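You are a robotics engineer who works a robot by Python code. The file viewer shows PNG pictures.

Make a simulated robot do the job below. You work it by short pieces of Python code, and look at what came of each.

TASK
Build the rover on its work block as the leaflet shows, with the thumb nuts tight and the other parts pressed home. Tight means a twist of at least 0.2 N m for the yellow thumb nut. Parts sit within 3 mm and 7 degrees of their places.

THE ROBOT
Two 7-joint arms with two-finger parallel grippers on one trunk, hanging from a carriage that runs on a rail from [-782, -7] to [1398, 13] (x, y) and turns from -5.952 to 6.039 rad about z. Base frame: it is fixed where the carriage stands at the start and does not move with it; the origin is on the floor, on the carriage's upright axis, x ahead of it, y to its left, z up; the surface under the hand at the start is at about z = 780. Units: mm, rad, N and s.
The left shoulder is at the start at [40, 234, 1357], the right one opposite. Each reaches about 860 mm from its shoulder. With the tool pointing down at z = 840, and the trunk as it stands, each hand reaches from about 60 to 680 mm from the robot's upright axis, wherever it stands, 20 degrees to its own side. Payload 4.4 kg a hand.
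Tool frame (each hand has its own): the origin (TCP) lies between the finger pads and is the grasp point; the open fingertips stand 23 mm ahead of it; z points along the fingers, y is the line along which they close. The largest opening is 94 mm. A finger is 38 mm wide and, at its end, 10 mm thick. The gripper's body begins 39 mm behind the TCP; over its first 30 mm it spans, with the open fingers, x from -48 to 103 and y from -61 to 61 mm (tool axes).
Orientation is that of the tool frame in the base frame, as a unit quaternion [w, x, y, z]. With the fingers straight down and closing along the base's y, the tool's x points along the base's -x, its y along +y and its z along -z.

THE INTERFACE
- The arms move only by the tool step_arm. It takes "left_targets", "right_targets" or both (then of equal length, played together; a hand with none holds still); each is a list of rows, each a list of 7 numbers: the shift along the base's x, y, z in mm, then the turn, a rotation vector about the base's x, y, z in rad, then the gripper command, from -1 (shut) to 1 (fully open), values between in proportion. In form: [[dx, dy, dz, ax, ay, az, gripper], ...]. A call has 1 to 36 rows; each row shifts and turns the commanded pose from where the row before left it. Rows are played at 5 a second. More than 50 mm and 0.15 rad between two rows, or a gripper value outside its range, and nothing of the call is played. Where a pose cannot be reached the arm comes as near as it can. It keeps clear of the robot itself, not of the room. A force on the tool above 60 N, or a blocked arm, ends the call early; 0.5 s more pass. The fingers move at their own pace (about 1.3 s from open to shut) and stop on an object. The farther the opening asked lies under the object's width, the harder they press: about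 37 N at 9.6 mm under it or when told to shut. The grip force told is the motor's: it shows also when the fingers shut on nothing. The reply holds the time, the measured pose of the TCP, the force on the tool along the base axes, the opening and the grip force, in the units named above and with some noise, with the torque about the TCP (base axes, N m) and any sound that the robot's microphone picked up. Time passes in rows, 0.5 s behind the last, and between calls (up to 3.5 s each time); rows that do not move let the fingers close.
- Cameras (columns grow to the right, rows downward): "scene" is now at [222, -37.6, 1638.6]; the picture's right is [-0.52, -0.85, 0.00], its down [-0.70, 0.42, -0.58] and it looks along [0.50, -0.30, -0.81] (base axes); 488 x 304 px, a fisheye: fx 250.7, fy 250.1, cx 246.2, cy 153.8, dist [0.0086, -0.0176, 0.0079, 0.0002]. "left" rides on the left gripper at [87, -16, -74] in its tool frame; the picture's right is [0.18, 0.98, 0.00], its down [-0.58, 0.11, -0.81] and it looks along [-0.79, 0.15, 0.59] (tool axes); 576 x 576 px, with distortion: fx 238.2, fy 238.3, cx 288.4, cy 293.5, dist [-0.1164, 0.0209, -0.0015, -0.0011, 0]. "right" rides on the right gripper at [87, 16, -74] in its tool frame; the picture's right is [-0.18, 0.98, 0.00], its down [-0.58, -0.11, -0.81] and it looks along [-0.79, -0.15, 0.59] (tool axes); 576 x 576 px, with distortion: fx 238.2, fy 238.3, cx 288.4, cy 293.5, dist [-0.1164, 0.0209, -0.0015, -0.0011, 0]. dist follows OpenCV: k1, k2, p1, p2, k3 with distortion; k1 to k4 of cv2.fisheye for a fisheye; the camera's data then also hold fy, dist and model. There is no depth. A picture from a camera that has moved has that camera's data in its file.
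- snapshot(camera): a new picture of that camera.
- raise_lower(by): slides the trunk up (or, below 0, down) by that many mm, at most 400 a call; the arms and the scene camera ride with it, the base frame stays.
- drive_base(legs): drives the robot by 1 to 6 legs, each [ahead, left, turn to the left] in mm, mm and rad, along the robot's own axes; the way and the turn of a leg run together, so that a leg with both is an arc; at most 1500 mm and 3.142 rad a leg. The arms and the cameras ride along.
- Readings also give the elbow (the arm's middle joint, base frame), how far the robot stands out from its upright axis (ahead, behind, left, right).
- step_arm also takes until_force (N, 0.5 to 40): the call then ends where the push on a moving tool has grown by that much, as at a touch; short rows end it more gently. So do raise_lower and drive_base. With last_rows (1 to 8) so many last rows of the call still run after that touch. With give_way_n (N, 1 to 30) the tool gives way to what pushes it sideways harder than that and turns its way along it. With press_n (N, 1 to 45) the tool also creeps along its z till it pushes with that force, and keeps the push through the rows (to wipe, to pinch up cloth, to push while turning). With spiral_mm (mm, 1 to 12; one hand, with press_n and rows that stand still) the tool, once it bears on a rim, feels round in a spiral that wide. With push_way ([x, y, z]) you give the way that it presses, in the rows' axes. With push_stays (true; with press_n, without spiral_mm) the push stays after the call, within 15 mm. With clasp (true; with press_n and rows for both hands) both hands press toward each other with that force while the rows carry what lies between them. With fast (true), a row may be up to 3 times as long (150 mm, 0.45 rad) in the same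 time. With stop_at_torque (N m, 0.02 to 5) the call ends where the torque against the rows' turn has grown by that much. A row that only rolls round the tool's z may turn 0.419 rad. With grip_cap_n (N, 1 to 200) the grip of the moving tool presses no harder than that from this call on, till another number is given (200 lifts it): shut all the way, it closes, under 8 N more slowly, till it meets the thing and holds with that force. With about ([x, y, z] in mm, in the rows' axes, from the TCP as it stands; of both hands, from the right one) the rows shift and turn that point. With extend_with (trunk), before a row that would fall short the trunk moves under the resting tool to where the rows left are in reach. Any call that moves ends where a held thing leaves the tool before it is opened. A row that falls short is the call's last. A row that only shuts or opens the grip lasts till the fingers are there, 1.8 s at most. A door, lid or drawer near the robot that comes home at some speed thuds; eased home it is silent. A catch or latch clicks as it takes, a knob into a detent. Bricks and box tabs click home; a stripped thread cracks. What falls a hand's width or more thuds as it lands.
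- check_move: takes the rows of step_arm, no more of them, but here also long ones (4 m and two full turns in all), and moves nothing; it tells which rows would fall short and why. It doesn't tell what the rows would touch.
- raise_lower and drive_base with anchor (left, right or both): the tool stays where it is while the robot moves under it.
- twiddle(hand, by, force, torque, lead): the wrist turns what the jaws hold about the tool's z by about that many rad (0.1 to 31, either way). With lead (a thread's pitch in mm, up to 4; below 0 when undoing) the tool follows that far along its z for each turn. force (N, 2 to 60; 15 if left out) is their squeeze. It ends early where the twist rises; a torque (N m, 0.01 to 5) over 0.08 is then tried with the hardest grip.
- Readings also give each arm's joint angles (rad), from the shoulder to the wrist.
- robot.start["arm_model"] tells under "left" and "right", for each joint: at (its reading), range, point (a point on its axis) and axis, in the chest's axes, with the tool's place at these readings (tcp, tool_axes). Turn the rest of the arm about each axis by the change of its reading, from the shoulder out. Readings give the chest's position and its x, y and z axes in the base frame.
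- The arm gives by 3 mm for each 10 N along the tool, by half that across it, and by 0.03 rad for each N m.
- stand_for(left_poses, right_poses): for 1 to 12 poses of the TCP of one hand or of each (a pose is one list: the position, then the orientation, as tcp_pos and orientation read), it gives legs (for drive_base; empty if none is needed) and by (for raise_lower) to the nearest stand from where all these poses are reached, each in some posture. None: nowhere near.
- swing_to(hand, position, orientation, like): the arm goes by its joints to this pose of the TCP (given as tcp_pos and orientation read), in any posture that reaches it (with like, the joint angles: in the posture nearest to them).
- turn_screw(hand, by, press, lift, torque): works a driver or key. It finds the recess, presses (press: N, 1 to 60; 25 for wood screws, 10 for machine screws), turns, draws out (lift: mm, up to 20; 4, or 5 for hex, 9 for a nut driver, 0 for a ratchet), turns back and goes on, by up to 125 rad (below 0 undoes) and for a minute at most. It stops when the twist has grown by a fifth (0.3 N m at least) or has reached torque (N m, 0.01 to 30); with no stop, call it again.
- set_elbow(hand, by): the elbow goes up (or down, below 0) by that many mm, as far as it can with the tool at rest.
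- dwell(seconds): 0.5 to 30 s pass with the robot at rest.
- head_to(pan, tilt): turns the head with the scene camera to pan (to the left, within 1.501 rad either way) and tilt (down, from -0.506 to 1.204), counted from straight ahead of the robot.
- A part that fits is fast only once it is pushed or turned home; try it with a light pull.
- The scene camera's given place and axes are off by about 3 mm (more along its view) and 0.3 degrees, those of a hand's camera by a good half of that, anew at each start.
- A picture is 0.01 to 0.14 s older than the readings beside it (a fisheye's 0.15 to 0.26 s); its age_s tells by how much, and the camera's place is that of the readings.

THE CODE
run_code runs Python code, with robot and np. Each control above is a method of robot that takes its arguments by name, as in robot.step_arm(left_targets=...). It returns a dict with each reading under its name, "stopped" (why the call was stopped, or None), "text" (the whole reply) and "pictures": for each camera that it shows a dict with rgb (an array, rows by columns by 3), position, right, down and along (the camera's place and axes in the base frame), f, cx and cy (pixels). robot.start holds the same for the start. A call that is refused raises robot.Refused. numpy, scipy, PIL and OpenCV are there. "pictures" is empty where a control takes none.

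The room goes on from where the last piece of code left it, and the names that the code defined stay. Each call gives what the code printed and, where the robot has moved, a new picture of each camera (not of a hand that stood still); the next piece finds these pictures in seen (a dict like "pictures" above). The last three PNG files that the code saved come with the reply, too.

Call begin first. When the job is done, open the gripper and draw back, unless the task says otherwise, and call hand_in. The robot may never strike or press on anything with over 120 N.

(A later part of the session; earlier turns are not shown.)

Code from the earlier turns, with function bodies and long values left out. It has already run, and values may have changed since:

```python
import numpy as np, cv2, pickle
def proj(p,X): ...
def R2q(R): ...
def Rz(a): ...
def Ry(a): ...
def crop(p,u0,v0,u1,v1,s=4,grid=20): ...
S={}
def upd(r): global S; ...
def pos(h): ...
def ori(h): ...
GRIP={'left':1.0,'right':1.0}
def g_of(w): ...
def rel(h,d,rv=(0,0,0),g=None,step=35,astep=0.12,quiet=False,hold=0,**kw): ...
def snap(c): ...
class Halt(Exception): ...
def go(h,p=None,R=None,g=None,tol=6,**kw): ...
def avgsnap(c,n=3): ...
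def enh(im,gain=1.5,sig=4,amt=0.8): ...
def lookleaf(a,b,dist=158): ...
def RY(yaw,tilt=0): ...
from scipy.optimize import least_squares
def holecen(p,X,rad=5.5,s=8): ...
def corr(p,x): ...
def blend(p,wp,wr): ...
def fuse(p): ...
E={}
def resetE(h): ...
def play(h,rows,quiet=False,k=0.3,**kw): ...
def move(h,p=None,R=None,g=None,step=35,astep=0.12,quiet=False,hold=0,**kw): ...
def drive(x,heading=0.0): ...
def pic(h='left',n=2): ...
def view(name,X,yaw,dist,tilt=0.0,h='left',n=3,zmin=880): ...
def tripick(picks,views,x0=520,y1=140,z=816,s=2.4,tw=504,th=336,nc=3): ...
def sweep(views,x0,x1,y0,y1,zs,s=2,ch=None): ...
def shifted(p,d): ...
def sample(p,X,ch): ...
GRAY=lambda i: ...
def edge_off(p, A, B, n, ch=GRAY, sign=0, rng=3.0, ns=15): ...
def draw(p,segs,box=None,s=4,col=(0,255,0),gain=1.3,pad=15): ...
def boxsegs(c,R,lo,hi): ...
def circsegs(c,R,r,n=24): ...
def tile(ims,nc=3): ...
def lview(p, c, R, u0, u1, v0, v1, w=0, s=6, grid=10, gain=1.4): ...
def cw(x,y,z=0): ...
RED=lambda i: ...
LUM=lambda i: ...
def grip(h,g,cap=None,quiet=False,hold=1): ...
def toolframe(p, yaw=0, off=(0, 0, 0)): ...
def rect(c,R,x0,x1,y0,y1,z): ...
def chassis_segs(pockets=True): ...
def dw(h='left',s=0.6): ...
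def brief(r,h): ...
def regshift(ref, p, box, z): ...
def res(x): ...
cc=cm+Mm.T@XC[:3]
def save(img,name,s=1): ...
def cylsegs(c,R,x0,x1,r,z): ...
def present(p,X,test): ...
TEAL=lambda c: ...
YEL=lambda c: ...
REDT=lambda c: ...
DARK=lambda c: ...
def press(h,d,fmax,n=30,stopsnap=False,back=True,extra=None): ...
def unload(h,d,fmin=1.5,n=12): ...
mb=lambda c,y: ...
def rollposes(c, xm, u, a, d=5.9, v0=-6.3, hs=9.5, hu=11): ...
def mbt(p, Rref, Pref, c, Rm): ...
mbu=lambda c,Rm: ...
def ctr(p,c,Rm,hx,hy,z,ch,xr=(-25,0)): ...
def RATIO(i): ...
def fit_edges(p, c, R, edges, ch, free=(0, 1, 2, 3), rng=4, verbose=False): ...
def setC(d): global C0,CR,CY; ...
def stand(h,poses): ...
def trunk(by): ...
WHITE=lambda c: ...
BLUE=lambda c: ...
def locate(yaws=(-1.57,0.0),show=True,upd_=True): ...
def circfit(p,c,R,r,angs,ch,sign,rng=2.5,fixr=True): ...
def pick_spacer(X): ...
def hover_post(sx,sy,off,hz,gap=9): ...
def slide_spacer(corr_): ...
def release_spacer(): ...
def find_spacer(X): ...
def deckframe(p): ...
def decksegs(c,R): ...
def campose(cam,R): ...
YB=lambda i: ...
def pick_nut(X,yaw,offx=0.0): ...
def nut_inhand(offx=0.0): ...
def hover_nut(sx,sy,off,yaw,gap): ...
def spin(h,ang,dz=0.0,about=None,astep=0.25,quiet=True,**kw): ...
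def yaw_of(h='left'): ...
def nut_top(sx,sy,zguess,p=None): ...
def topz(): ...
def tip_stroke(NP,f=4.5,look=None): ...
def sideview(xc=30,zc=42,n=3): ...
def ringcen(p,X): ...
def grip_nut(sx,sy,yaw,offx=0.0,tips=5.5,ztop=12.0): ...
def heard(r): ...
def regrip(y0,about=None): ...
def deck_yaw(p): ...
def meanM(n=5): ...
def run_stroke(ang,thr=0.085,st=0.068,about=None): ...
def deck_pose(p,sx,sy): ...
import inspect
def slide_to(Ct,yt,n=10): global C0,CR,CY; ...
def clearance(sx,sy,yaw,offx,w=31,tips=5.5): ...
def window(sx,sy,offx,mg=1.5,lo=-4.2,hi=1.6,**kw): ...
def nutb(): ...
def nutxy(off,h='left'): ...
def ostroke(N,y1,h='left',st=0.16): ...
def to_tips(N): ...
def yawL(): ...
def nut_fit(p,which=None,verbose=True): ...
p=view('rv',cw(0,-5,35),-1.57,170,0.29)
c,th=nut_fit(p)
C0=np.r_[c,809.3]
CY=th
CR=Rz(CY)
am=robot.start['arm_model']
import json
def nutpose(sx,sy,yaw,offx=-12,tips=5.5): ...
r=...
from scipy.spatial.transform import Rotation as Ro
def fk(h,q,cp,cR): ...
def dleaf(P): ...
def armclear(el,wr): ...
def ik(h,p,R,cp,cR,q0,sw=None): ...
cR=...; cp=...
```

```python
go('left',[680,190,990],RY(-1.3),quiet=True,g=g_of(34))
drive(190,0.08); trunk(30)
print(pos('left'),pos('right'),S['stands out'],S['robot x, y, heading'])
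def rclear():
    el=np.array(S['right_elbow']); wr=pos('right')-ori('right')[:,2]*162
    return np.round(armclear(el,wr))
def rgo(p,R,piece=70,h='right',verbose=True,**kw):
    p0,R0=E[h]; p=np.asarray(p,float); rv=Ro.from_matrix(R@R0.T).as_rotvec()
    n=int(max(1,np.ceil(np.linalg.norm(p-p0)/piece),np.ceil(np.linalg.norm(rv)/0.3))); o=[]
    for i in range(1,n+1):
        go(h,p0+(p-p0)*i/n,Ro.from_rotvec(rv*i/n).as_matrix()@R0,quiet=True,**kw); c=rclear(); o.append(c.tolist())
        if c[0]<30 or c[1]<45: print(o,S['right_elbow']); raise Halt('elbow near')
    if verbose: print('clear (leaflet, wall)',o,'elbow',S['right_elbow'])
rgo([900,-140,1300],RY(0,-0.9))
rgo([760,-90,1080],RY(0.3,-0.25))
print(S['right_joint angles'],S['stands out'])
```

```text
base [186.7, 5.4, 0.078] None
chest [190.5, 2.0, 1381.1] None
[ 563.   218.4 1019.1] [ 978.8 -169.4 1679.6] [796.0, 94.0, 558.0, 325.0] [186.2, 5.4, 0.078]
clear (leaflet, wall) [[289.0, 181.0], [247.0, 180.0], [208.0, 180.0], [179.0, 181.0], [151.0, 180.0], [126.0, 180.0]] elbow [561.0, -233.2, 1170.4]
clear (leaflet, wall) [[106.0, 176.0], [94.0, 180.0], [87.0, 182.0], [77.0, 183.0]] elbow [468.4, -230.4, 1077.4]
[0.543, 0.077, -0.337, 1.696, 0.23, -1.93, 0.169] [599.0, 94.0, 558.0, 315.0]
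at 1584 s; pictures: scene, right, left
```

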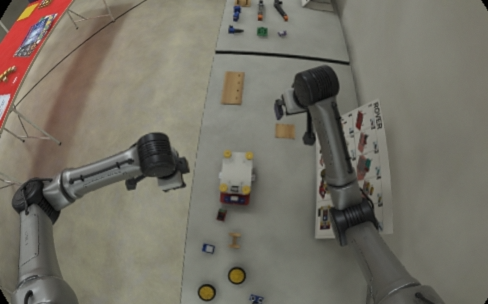

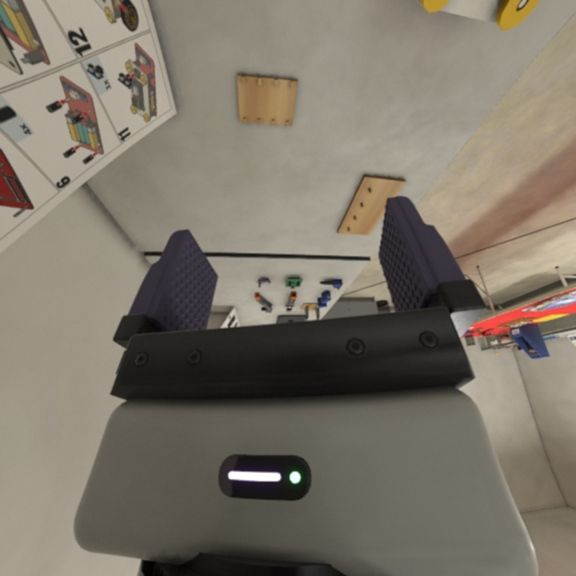

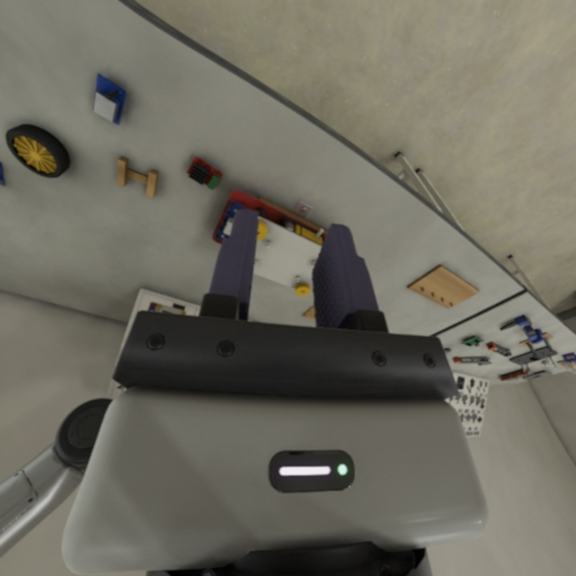

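```python
p_,R_=nutpose(1,-1,1.6)
rgo(p_+[0,0,90],R_,g=g_of(36))
p_,R_=nutpose(1,-1,2.45)
rgo(p_+[0,0,30],R_,hold=2)
pr=pic('right',3); print([k for k in pr])
def nutsee(p,sx,sy,rng=3.5):
    X=cw(59*sx,37*sy,47); v=X-p['position']; a0=np.arctan2(v[1],v[0])
    c,r,e=circfit(p,X,np.eye(3),12.7,a0+np.linspace(-1.25,1.25,16),YB,-1,rng); print('nut',sx,sy,'seen off by',np.round(c-X,2),'res',round(e,2)); return c
cn=nutsee(pr,1,-1)
sg=[]
for sx in(-1,1):
    for sy in(-1,1): sg+=circsegs(cw(59*sx,37*sy,47),CR,12.7,24)
save(draw(pr,sg,box=(180,120,420,330),s=5),'a.png'); print(S['right_joint angles'])
```

```text
clear (leaflet, wall) [[76.0, 183.0], [69.0, 177.0], [72.0, 178.0], [80.0, 184.0], [91.0, 194.0]] elbow [482.3, -219.3, 1087.4]
clear (leaflet, wall) [[89.0, 189.0], [92.0, 188.0], [93.0, 187.0]] elbow [498.3, -226.0, 1102.9]
['position', 'right', 'down', 'along', 'f', 'cx', 'cy', 'fy', 'dist', 'model', 'age_s', 'rgb', 'tcp', 'R']
nut 1 -1 seen off by [ 2.83 -0.65  0.  ] res 0.1
[0.691, 0.113, -1.028, 1.199, 0.635, -1.531, -1.518]
at 1594 s; pictures: scene, right, a.png
```

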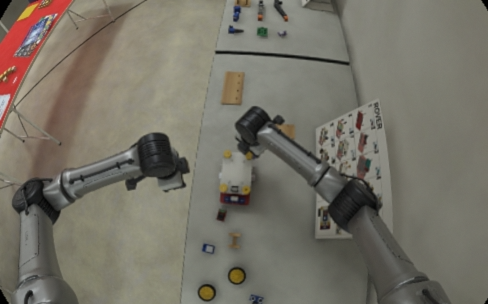

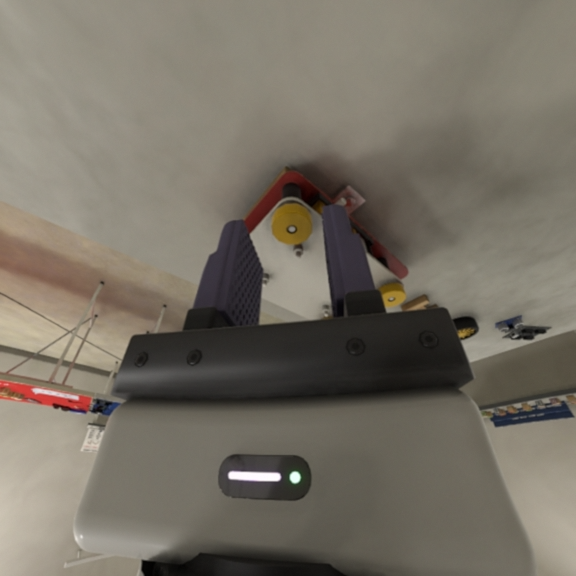

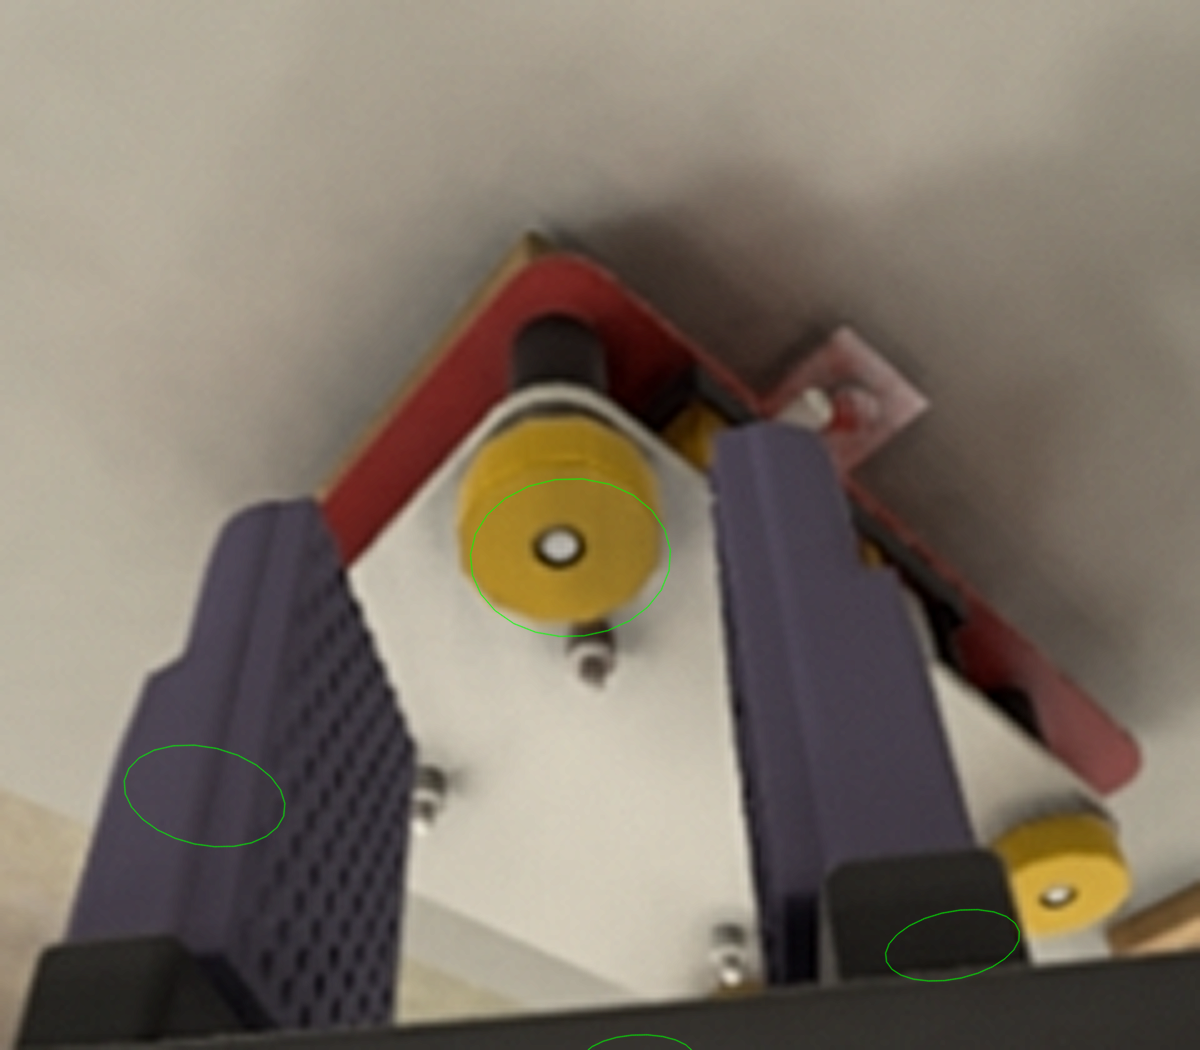

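```python
raw=robot.snapshot(camera='right')['pictures']['right']
print(pr['R'].T@(pr['position']-pr['tcp']), pr['R'].T@(np.array(raw['position'])-pr['tcp']), cc)
def picR(n=3):
    ps=[robot.snapshot(camera='right')['pictures']['right'] for i in range(n)]
    q=dict(ps[-1]); q['rgb']=np.mean([x['rgb'].astype(float) for x in ps],0).astype(np.uint8)
    for k in('position','right','down','along'): q[k]=np.mean([np.array(x[k],float) for x in ps],0)
    q['tcp']=pos('right'); q['R']=ori('right'); return q
pr=picR(); cn=nutsee(pr,1,-1)
save(draw(pr,sg,box=(180,120,420,330),s=5),'a.png')
```

```text
[ 85.986 -16.226 -73.439] [ 90.056   2.482 -74.002] [ 85.986 -16.226 -73.439]
nut 1 -1 seen off by [ 3.16 -2.35  0.  ] res 0.1
at 1594 s; pictures: a.png
```

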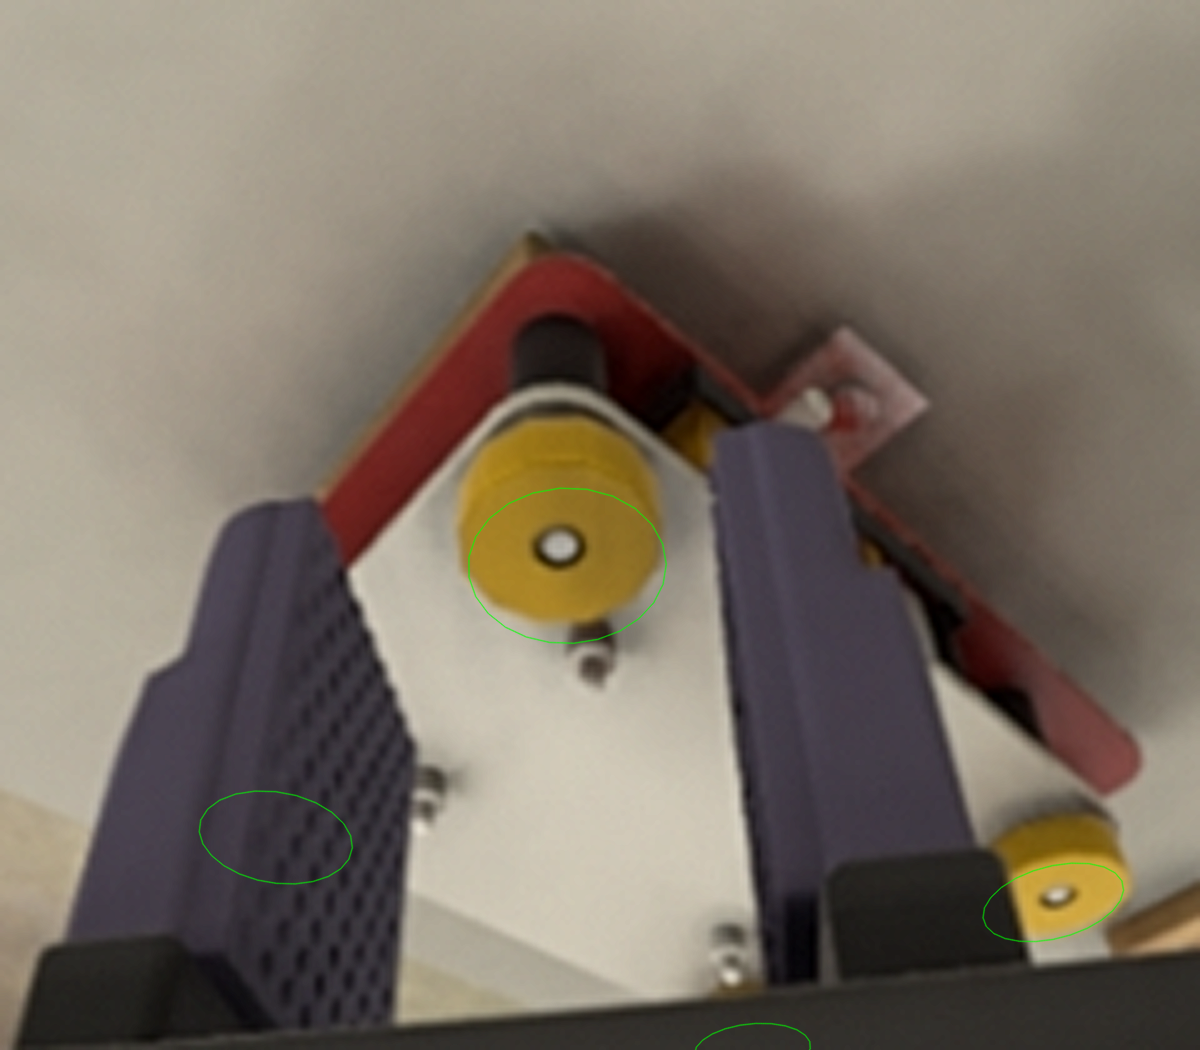

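```python
obs=[]
for yw,dz in[(1.4,30),(3.4,30),(3.4,14),(2.4,14)]:
    p_,R_=nutpose(1,-1,yw); rgo(p_+[0,0,dz],R_,hold=2,verbose=False)
    pr=picR(); cn=nutsee(pr,1,-1,5.5); obs.append((cn-cw(59,-37,47),R_,pr))
A=np.vstack([np.c_[np.eye(2),R_[:2,0],R_[:2,1]] for d,R_,_ in obs]); b=np.concatenate([d[:2] for d,_,_ in obs])
x=np.linalg.lstsq(A,b,rcond=None)[0]; print('world',x[:2],'tool',x[2:],'res',np.round(A@x-b,1))
```

```text
nut 1 -1 seen off by [ 0.02 -1.79  0.  ] res 0.09
nut 1 -1 seen off by [5.97 0.02 0.  ] res 0.07
nut 1 -1 seen off by [ 3.71 -0.22  0.  ] res 0.07
nut 1 -1 seen off by [ 2.67 -2.68  0.  ] res 0.06
world [1.809 0.558] tool [2.739 1.498] res [-0.2 -0.1 -1.1 -0.2  1.1  0.   0.1  0.3]
at 1614 s; pictures: scene, right
```

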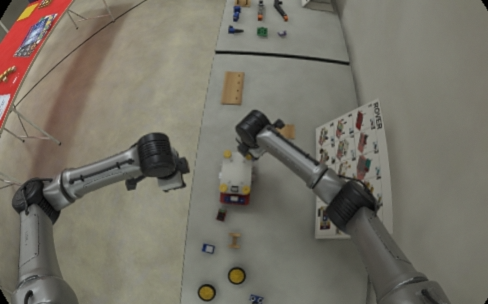

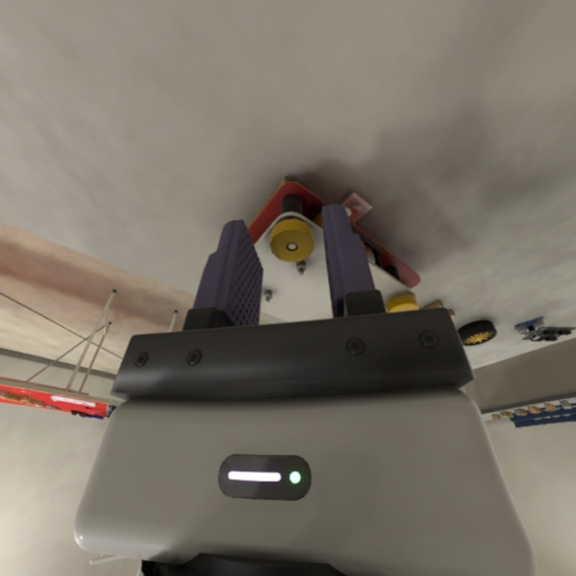

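```python
def yawH(h):
    y=yaw_of(h)
    if h=='left': return y-2*np.pi if y>1.9 else y
    return y+2*np.pi if y<-1.9 else y
NUT={}
NUT['right']=cw(59,-37)[:2]+[1.5,0.5]
def nut_down(h,yaw,tips=5.5,offx=-12):
    R=RY(yaw); T=np.r_[NUT[h],C0[2]+35+tips+23]-R[:,0]*offx
    rgo(T+[0,0,12],R,h=h,g=g_of(33),hold=1,verbose=False)
    r=rel(h,[0,0,-12],step=2,quiet=True,until_force=4,hold=1)
    if r.get('stopped'): print(r['text']); raise Halt('finger met something')
    grip(h,-1,cap=200,hold=3)
nut_down('right',3.35)
p_,R_=nutpose(-1,1,-0.8)
go('left',p_+[0,30,90],R_,quiet=True,g=g_of(34))
go('left',p_+[0,0,16],R_,quiet=True,step=15,hold=2,until_force=5)
p=pic(); cn=nutsee(p,-1,1)
s=snap('scene'); save(crop(s,170,100,330,240,s=7),'a.png')
```

```text
t=1621 pos [711.3, 35.6, 873.2] F [-0.1, -0.7, -0.8] M [-0.03, -0.01, -0.01] w 23.7 gf 36.8
nut -1 1 seen off by [-1.43 -0.09  0.  ] res 0.22
at 1627 s; pictures: scene, right, left, a.png
```

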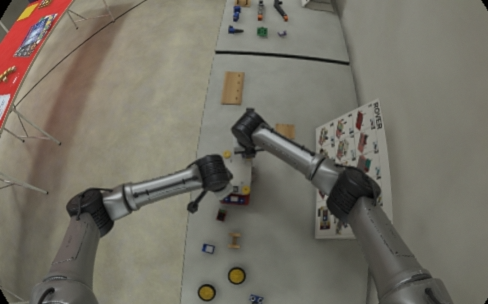

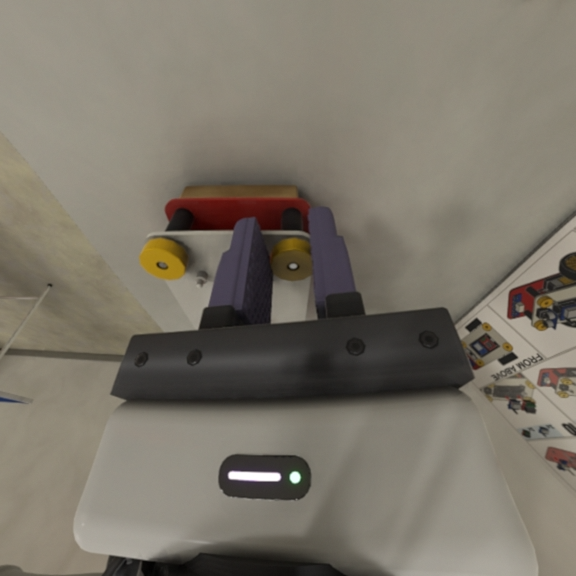

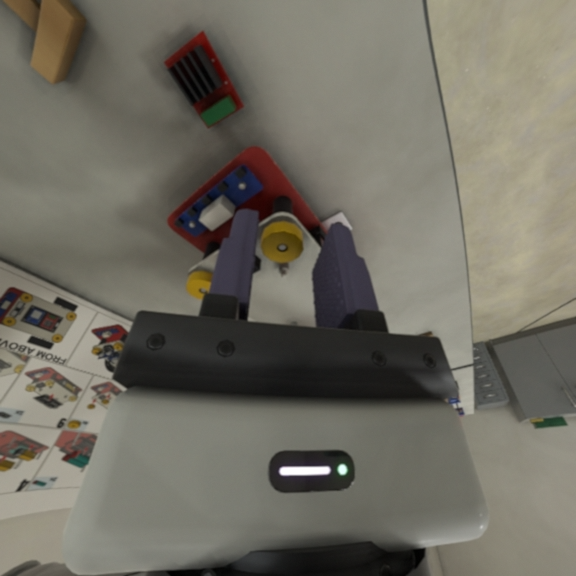

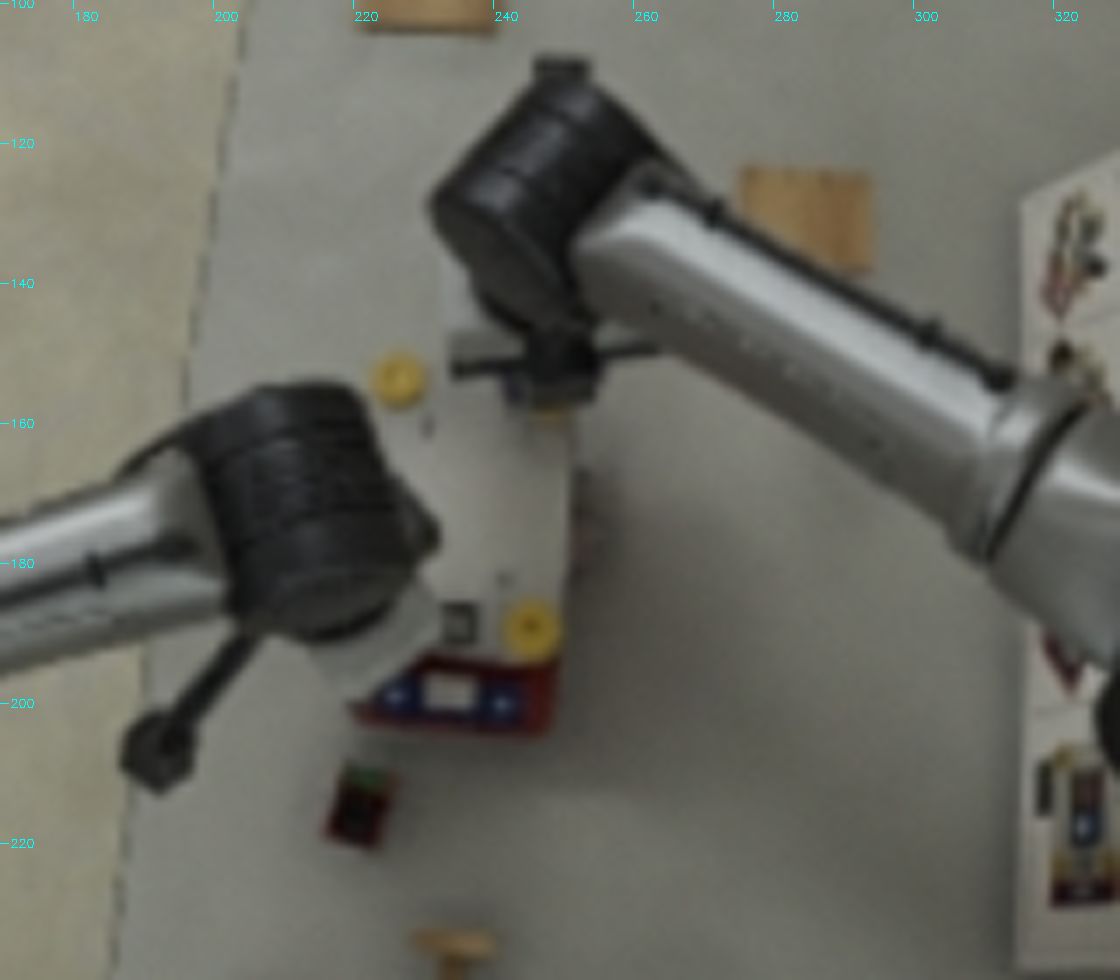

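```python
NUT['left']=cw(-59,37)[:2]+[-1.1,0]
nut_down('left',-0.8)
def twist(h,n=3):
    ms=[];Fs=[]
    for i in range(n):
        r=S if i==0 else play(h,[[0,0,0,0,0,0,GRIP[h]]]*2,True)
        F=np.array(r[h+'_wrist_force']); d=pos(h)[:2]-NUT[h]
        ms.append(r[h+'_moment'][2]+(d[0]*F[1]-d[1]*F[0])/1000); Fs.append(F)
    return float(np.mean(ms)),np.round(np.mean(Fs,0),1)
def tstroke(h,y1,goal=0.33):
    o=[]; m=0.1; ot='left' if h=='right' else 'right'
    while yawH(h)-y1>0.03:
        st=min(0.15 if m<0.07 else (0.07 if m<0.2 else 0.04),yawH(h)-y1)
        r=spin(h,-st,dz=-st/6.283,about=NUT[h],astep=0.05)
        if heard(r): print(heard(r))
        m,F=twist(h,1)
        if m>0.12: m,F=twist(h,3 if m<goal-0.06 else 6)
        o.append('%.2f:%.2f'%(yawH(h),m))
        if m>=goal or np.abs(F).max()>10 or r.get('stopped'): break
    print(h,' '.join(o),'F',F,'other',S[ot+'_wrist_force'],S[ot+'_moment'],'w',S[h+'_width']); return m
print(twist('right',4),twist('left',4))
m=tstroke('right',2.3)
```

```text
t=1632 pos [573.1, 115.3, 873.7] F [0.1, -0.2, 0.8] M [0.01, -0.02, 0.0] w 24.8 gf 36.7
(-0.0317429542368582, array([ 0.1, -0.2, -0.1])) (0.02120689993622362, array([-0.4, -0.4,  0.2]))
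right 3.28:0.11 3.21:0.09 3.14:0.11 3.07:0.11 3.00:0.10 2.94:0.10 2.87:0.08 2.80:0.13 2.73:0.12 2.66:0.09 2.59:0.12 2.52:0.14 2.45:0.14 2.38:0.12 2.31:0.14 F [-1.6 -1.   0.4] other [0.9, 0.4, 0.7] [-0.01, -0.05, 0.04] w 23.1
at 1660 s; pictures: scene, right, left
```

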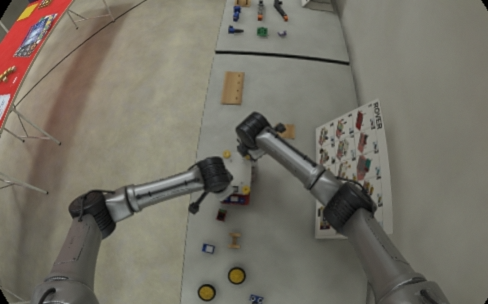

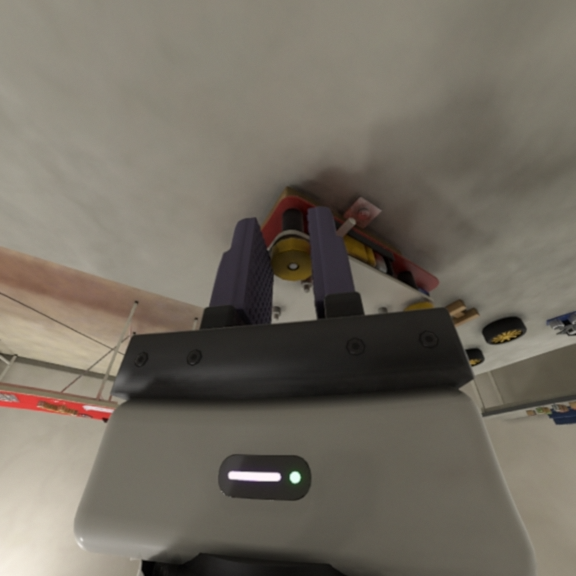

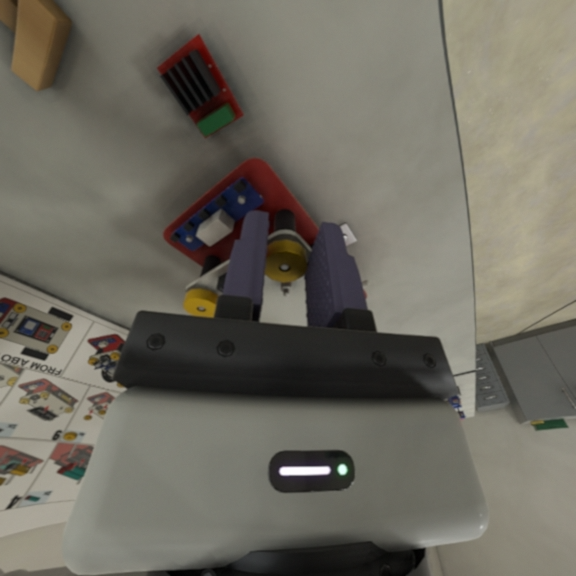

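```python
pa=picR()
m=tstroke('right',1.55)
pb=picR()
save(tile([crop(pa,250,215,340,305,s=8),crop(pb,250,215,340,305,s=8)],2),'a.png')
```

```text
right 2.24:0.15 2.17:0.13 2.10:0.16 2.03:0.18 1.96:0.17 1.89:0.17 1.82:0.17 1.75:0.17 1.68:0.16 1.60:0.16 1.55:0.20 F [-2.2 -2.1 -0.2] other [2.3, 1.4, 0.9] [0.02, -0.03, 0.06] w 23.1
at 1687 s; pictures: scene, right, a.png
```

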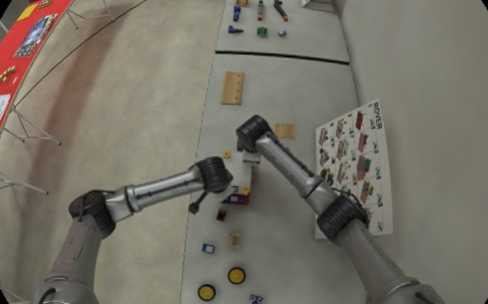

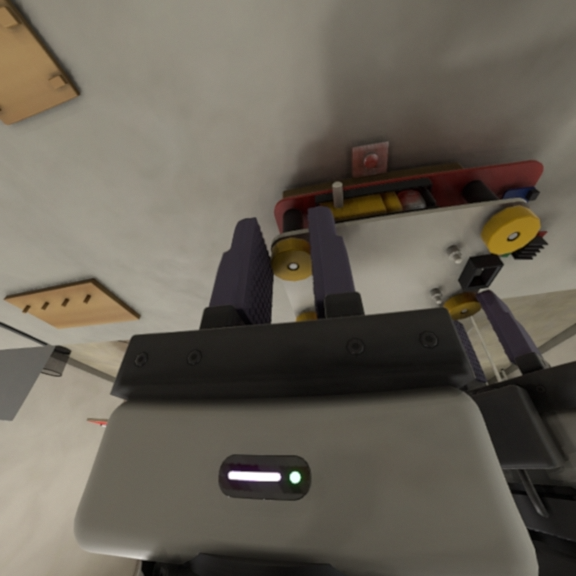

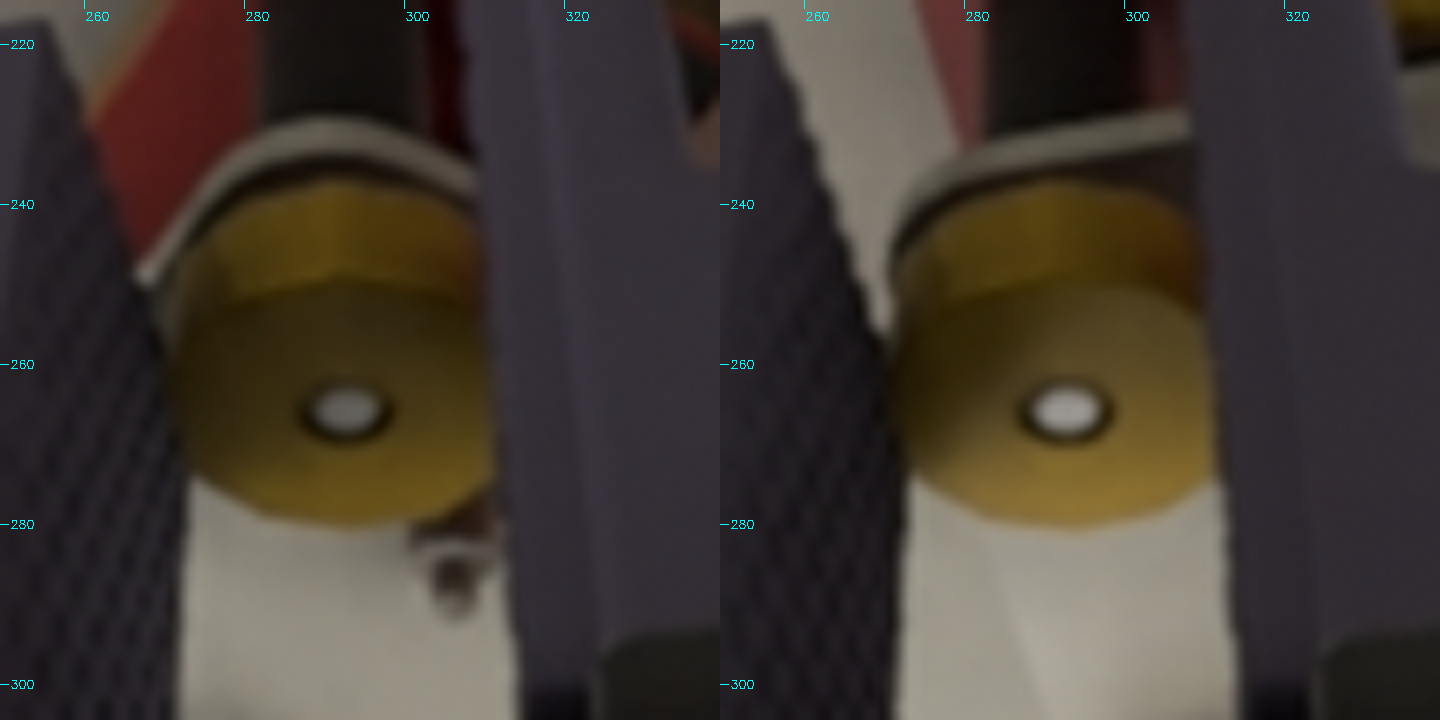

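```python
BIAS={}
def hregrip(h,y0,zero=False):
    grip(h,g_of(31),quiet=True,hold=1)
    spin(h,y0-yawH(h),about=NUT[h],astep=0.12)
    if zero:
        BIAS[h]=twist(h,8)[0]; print('zero',round(BIAS[h],3))
    grip(h,-1,cap=200,hold=2,quiet=True)
def tstroke(h,y1,goal=0.30,st0=0.16):
    o=[]; ms=[]; ot='left' if h=='right' else 'right'; first=True
    while yawH(h)-y1>0.03:
        st=min(st0,yawH(h)-y1)
        r=spin(h,-st,dz=-st/6.283,about=NUT[h],astep=0.05)
        if heard(r): print(heard(r))
        m,F=twist(h,1)
        if m>0.2: m,F=twist(h,3 if m<goal-0.06 else 5)
        m-=BIAS.get(h,0); ms.append(m); o.append('%.2f:%.2f'%(yawH(h),m))
        if np.mean(ms[-2:])>=goal or m>goal+0.04 or np.abs(F).max()>10 or r.get('stopped'): break
    print(h,' '.join(o),'F',F,'other',S[ot+'_wrist_force'],S[ot+'_moment'],'w',S[h+'_width']); return float(np.mean(ms[-2:]))
hregrip('right',3.35,True)
m=tstroke('right',1.55)
```

```text
zero 0.01
right 3.19:0.05 3.03:0.19 2.87:0.19 2.71:0.21 2.55:0.23 2.39:0.42 F [-2.3 -4.1  1.9] other [0.6, 3.1, -0.1] [0.04, 0.02, 0.04] w 24.1
at 1715 s; pictures: scene, right
```

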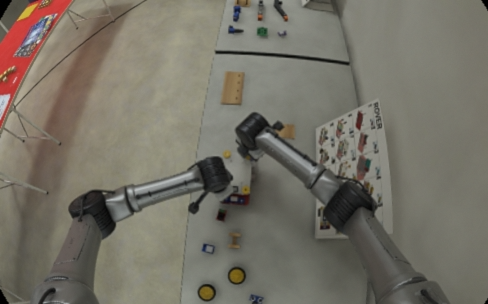

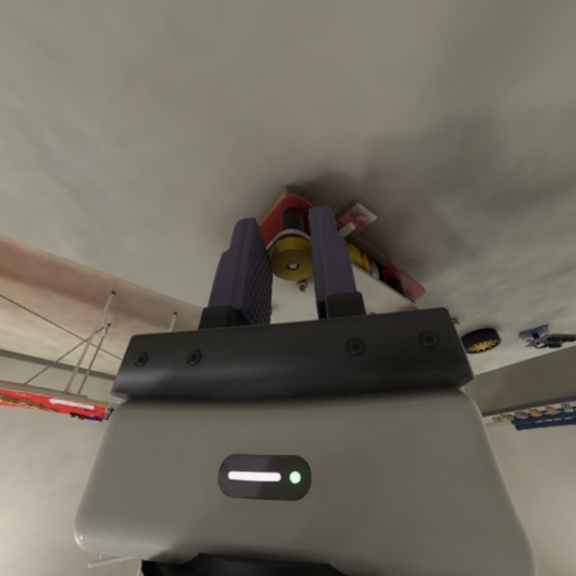

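```python
print(twist('right',4))
grip('right',g_of(31),quiet=True,hold=1); grip('right',-1,cap=200,hold=2,quiet=True); print(twist('right',3))
def tstroke(h,y1,goal=0.33,m0=0.0):
    o=[]; ms=[m0]; ot='left' if h=='right' else 'right'; done=False
    while yawH(h)-y1>0.03:
        mm=max(m0,np.mean(ms[-3:]))
        st=min(0.3 if mm<0.09 else (0.16 if mm<0.16 else 0.07),yawH(h)-y1)
        r=spin(h,-st,dz=-st/6.283,about=NUT[h],astep=0.06,stop_at_torque=0.25)
        if heard(r): print(heard(r))
        m,F=twist(h,1)
        if m>0.25: m,F=twist(h,5)
        m-=BIAS.get(h,0); ms.append(m); o.append('%.2f:%.2f'%(yawH(h),m))
        if r.get('stopped'): print(r['stopped']); resetE(h)
        if m>=goal: done=True
        if done or np.abs(F).max()>10 or r.get('stopped'): break
    print(h,' '.join(o),'F',F,'other',S[ot+'_wrist_force'],S[ot+'_moment'],'w',S[h+'_width']); return done,float(np.mean(ms[-3:]))
hregrip('left',-0.78,True); m=0
for k in range(4):
    done,m=tstroke('left',-1.68,m0=m)
    if done or yawH('left')>-1.6: break
    hregrip('left',-0.78)
```

```text
(0.4296622736561664, array([-1.7, -4.1,  1.9]))
(0.0011056927481163104, array([-0.5, -0.7, -0.1]))
zero 0.005
left -1.08:0.08 -1.38:0.06 -1.68:0.11 F [3.1 0.8 0.3] other [-2.0, 0.4, -0.7] [0.0, 0.0, 0.17] w 24.7
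left -1.08:0.04 -1.38:0.06 -1.68:0.04 F [0.7 1.4 0. ] other [-1.4, -2.1, 1.2] [-0.02, 0.01, 0.12] w 25.0
left -1.08:0.14 -1.24:0.11 -1.40:0.10 -1.56:0.11 -1.68:0.14 F [-0.7  4.  -0.6] other [0.1, -2.2, -0.3] [-0.02, 0.0, 0.08] w 24.5
t=1762 pos [573.1, 116.2, 872.7] F [0.8, 0.6, 1.0] M [-0.02, -0.02, -0.04] w 23.7 gf 37.0 STOP: stopped in row 2 (left hand): the torque grew by the amount asked; the commanded pose is now the measured one
stopped in row 2 (left hand): the torque grew by the amount asked; the commanded pose is now the measured one
left -0.81:-0.06 F [0.8 0.6 1. ] other [-0.3, -0.1, -0.5] [-0.03, 0.0, 0.08] w 23.7
at 1762 s; pictures: scene
```

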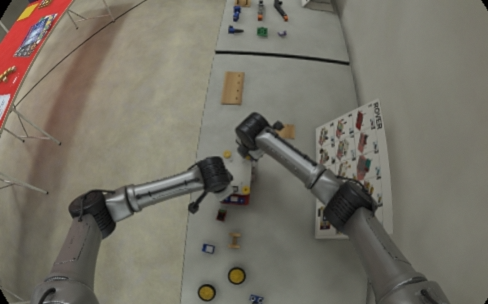

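```python
def tstroke(h,y1,goal=0.33,m0=0.0):
    o=[]; ms=[m0]; ot='left' if h=='right' else 'right'; done=False
    while yawH(h)-y1>0.03:
        mm=max(m0,np.mean(ms[-3:]))
        st=min(0.3 if mm<0.09 else (0.16 if mm<0.165 else 0.07),yawH(h)-y1)
        r=spin(h,-st,dz=-st/6.283,about=NUT[h],astep=0.06)
        if heard(r): print(heard(r))
        m,F=twist(h,1)
        if m>0.25: m,F=twist(h,5)
        m-=BIAS.get(h,0); ms.append(m); o.append('%.2f:%.2f'%(yawH(h),m))
        if m>=goal: done=True
        if done or np.abs(F).max()>10 or r.get('stopped'): break
    print(h,' '.join(o),'F',F,'other',S[ot+'_wrist_force'],S[ot+'_moment'],'w',S[h+'_width']); return done,float(np.mean(ms[-3:]))
m=0.12
for k in range(4):
    done,m=tstroke('left',-1.68,m0=m)
    if done or yawH('left')>-1.6: break
    hregrip('left',-0.78)
```

```text
left -0.96:0.21 -1.12:0.24 -1.19:0.16 -1.26:0.22 -1.33:0.16 -1.40:0.18 -1.47:0.15 -1.54:0.15 -1.68:0.17 F [1.2 3.  0.4] other [-1.3, -2.7, 0.3] [-0.05, 0.03, 0.11] w 23.7
left -0.94:0.61 F [1.5 3.  0.5] other [-2.9, -2.9, 1.0] [-0.03, 0.0, -0.02] w 23.5
at 1789 s; pictures: scene, left
```

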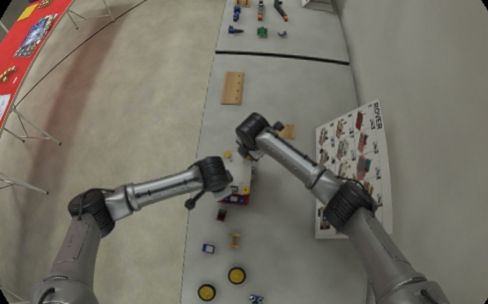

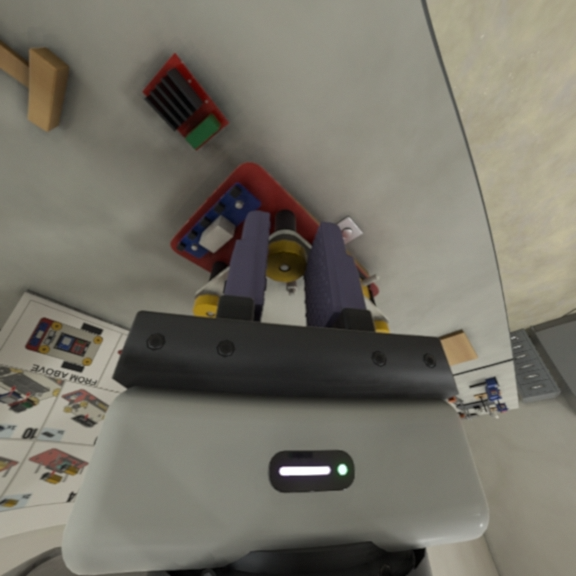

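```python
grip('left',g_of(31),quiet=True,hold=1); grip('left',-1,cap=200,hold=2,quiet=True); print(twist('left',3))
def verify(h,goal=0.34,st=0.025,n=14):
    o=[]
    for i in range(n):
        r=spin(h,-st,about=NUT[h]); m,F=twist(h,3); m-=BIAS.get(h,0); o.append('%.2f:%.2f'%(yawH(h),m))
        if heard(r): print(heard(r))
        if m>goal: break
    ot='left' if h=='right' else 'right'; print(h,' '.join(o),F,'other',S[ot+'_wrist_force'],S[ot+'_moment']); return m
verify('right')
```

```text
(0.036609618644518144, array([ 2.9,  0.4, -0.2]))
right 2.37:0.49 [-2.6 -1.2  0.1] other [2.7, 1.3, 0.4] [0.04, 0.01, 0.01]
at 1794 s; pictures: scene
```

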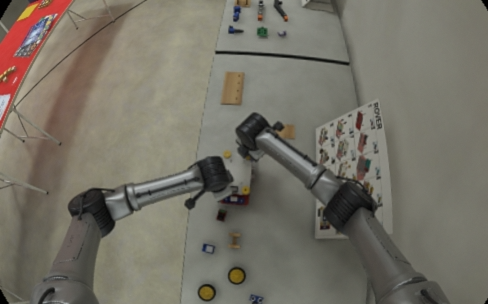

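```python
z=[0,0,0,0,0,0,g_of(33)]
r=upd(robot.step_arm(left_targets=[z]*3,right_targets=[z]*3)); GRIP['left']=GRIP['right']=g_of(33); print(r['left_width'],r['right_width'])
resetE('left'); resetE('right')
rel('right',[0,0,20],step=5,quiet=True); rel('left',[0,0,20],step=5,quiet=True)
rel('left',[0,20,50],quiet=True)
rgo([670,-90,960],RY(1.7))
p_,R_=nutpose(1,1,-1.45)
go('left',p_+[0,0,70],R_,quiet=True)
go('left',p_+[0,0,16],R_,quiet=True,step=15,hold=2,until_force=5)
p=pic(); cn=nutsee(p,1,1); c2=nutsee(p,-1,1)
sg=[]
for sx in(-1,1):
    for sy in(-1,1): sg+=circsegs(cw(59*sx,37*sy,47),CR,12.7,24)
save(draw(p,sg,box=(20,150,420,330),s=4),'a.png')
```

```text
33.0 33.1
[[58.0, 151.0], [22.0, 116.0]] [466.0, -297.0, 1084.1]
Traceback (most recent call last):
  File "code137", line 6, in <module>
    rgo([670,-90,960],RY(1.7))
    ~~~^^^^^^^^^^^^^^^^^^^^^^^
  File "code126", line 12, in rgo
    if c[0]<30 or c[1]<45: print(o,S['right_elbow']); raise Halt('elbow near')
                                                      ^^^^^^^^^^^^^^^^^^^^^^^^
Halt: elbow near
at 1801 s; pictures: scene, right, left
```

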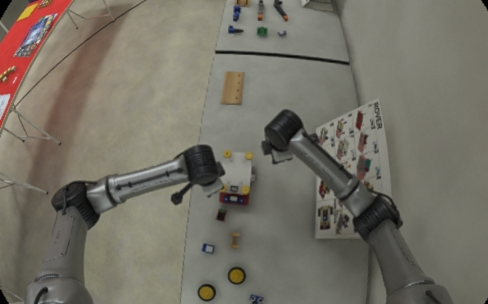

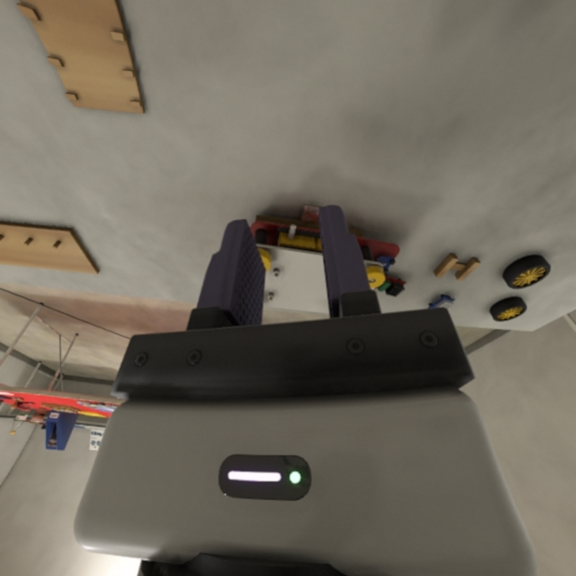

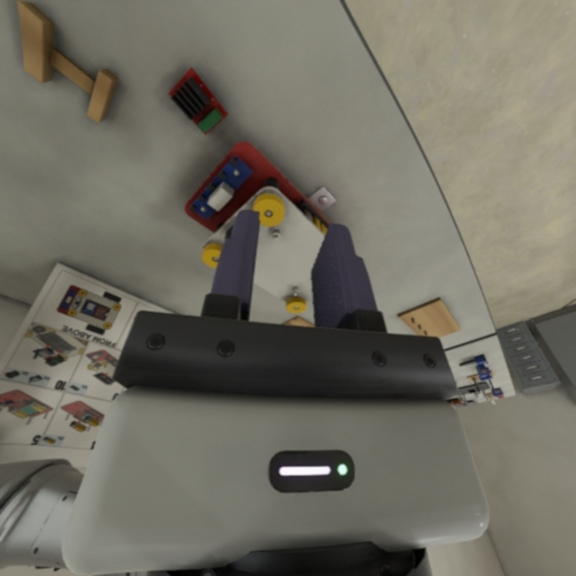

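```python
p_,R_=nutpose(1,1,-1.45)
go('left',p_+[0,30,75],R_,quiet=True)
for tgt in([665,-70,955],[650,-40,950]):
    go('right',tgt,RY(1.7),quiet=True,step=12); print(rclear(),S['right_elbow'])
p2,R2=nutpose(-1,-1,1.68)
rgo(p2+[0,0,60],R2,piece=30)
go('left',p_+[0,0,16],R_,quiet=True,step=15,hold=2,until_force=5)
p=pic(); cn=nutsee(p,1,1)
sg=[]
for sx in(-1,1):
    for sy in(-1,1): sg+=circsegs(cw(59*sx,37*sy,47),CR,12.7,24)
save(draw(p,sg,box=(20,150,420,330),s=4),'a.png')
```

```text
[ 4. 99.] [449.1, -313.8, 1076.3]
[ 20. 120.] [446.5, -292.6, 1071.2]
[[23.0, 129.0]] [438.6, -283.9, 1062.6]
Traceback (most recent call last):
  File "code138", line 6, in <module>
    rgo(p2+[0,0,60],R2,piece=30)
    ~~~^^^^^^^^^^^^^^^^^^^^^^^^^
  File "code126", line 12, in rgo
    if c[0]<30 or c[1]<45: print(o,S['right_elbow']); raise Halt('elbow near')
                                                      ^^^^^^^^^^^^^^^^^^^^^^^^
Halt: elbow near
at 1806 s; pictures: scene, right, left
```

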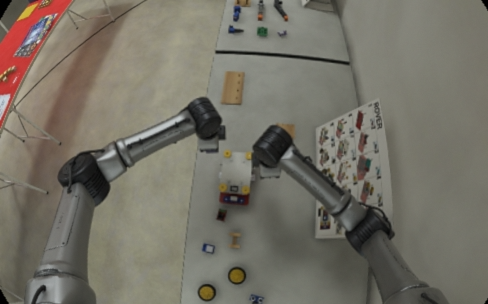

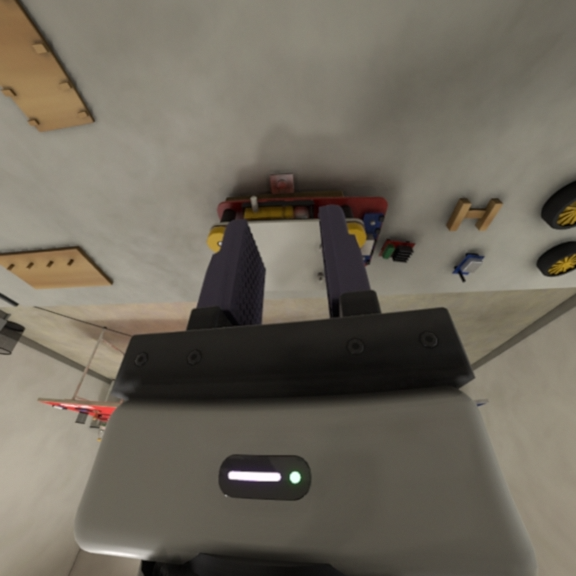

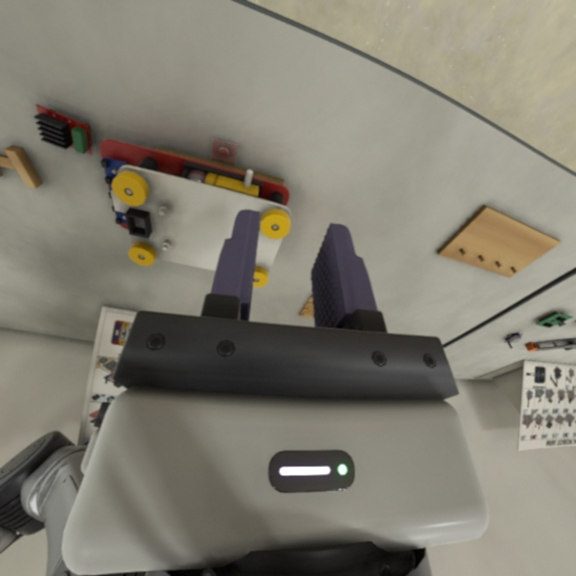

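```python
trunk(35); print(rclear())
drive(145,0.08); print(rclear(),pos('left'),pos('right'))
for i in range(2):
    r=upd(robot.drive_base(legs=[[0,0,-0.13]],anchor='both')); resetE('left'); resetE('right'); print(r.get('stopped'),rclear(),S['right_elbow'],S['robot x, y, heading'])
p2,R2=nutpose(-1,-1,1.68)
go('left',p_+[0,30,75],R_,quiet=True)
rgo(p2+[0,0,60],R2,piece=30)
go('left',p_+[0,0,16],R_,quiet=True,step=15,hold=2,until_force=5)
p=pic(); cn=nutsee(p,1,1); print(rclear())
sg=[]
for sx in(-1,1):
    for sy in(-1,1): sg+=circsegs(cw(59*sx,37*sy,47),CR,12.7,24)
save(draw(p,sg,box=(20,150,420,330),s=4),'a.png')
```

```text
chest [189.1, 1.8, 1417.2] None
[ 42. 131.]
base [148.6, 1.0, 0.08] None
[ 48. 129.] [657.  147.1 981.7] [591.1 -26.5 981.2]
None [ 65. 138.] [383.4, -274.6, 1104.1] [149.8, 0.9, -0.049]
None [ 88. 155.] [366.8, -257.9, 1109.4] [148.3, 4.7, -0.182]
clear (leaflet, wall) [[98.0, 166.0], [109.0, 180.0], [123.0, 196.0]] elbow [357.5, -216.5, 1106.3]
nut 1 1 seen off by [0.38 1.37 0.  ] res 0.15
[122. 195.]
at 1818 s; pictures: scene, right, left, a.png
```

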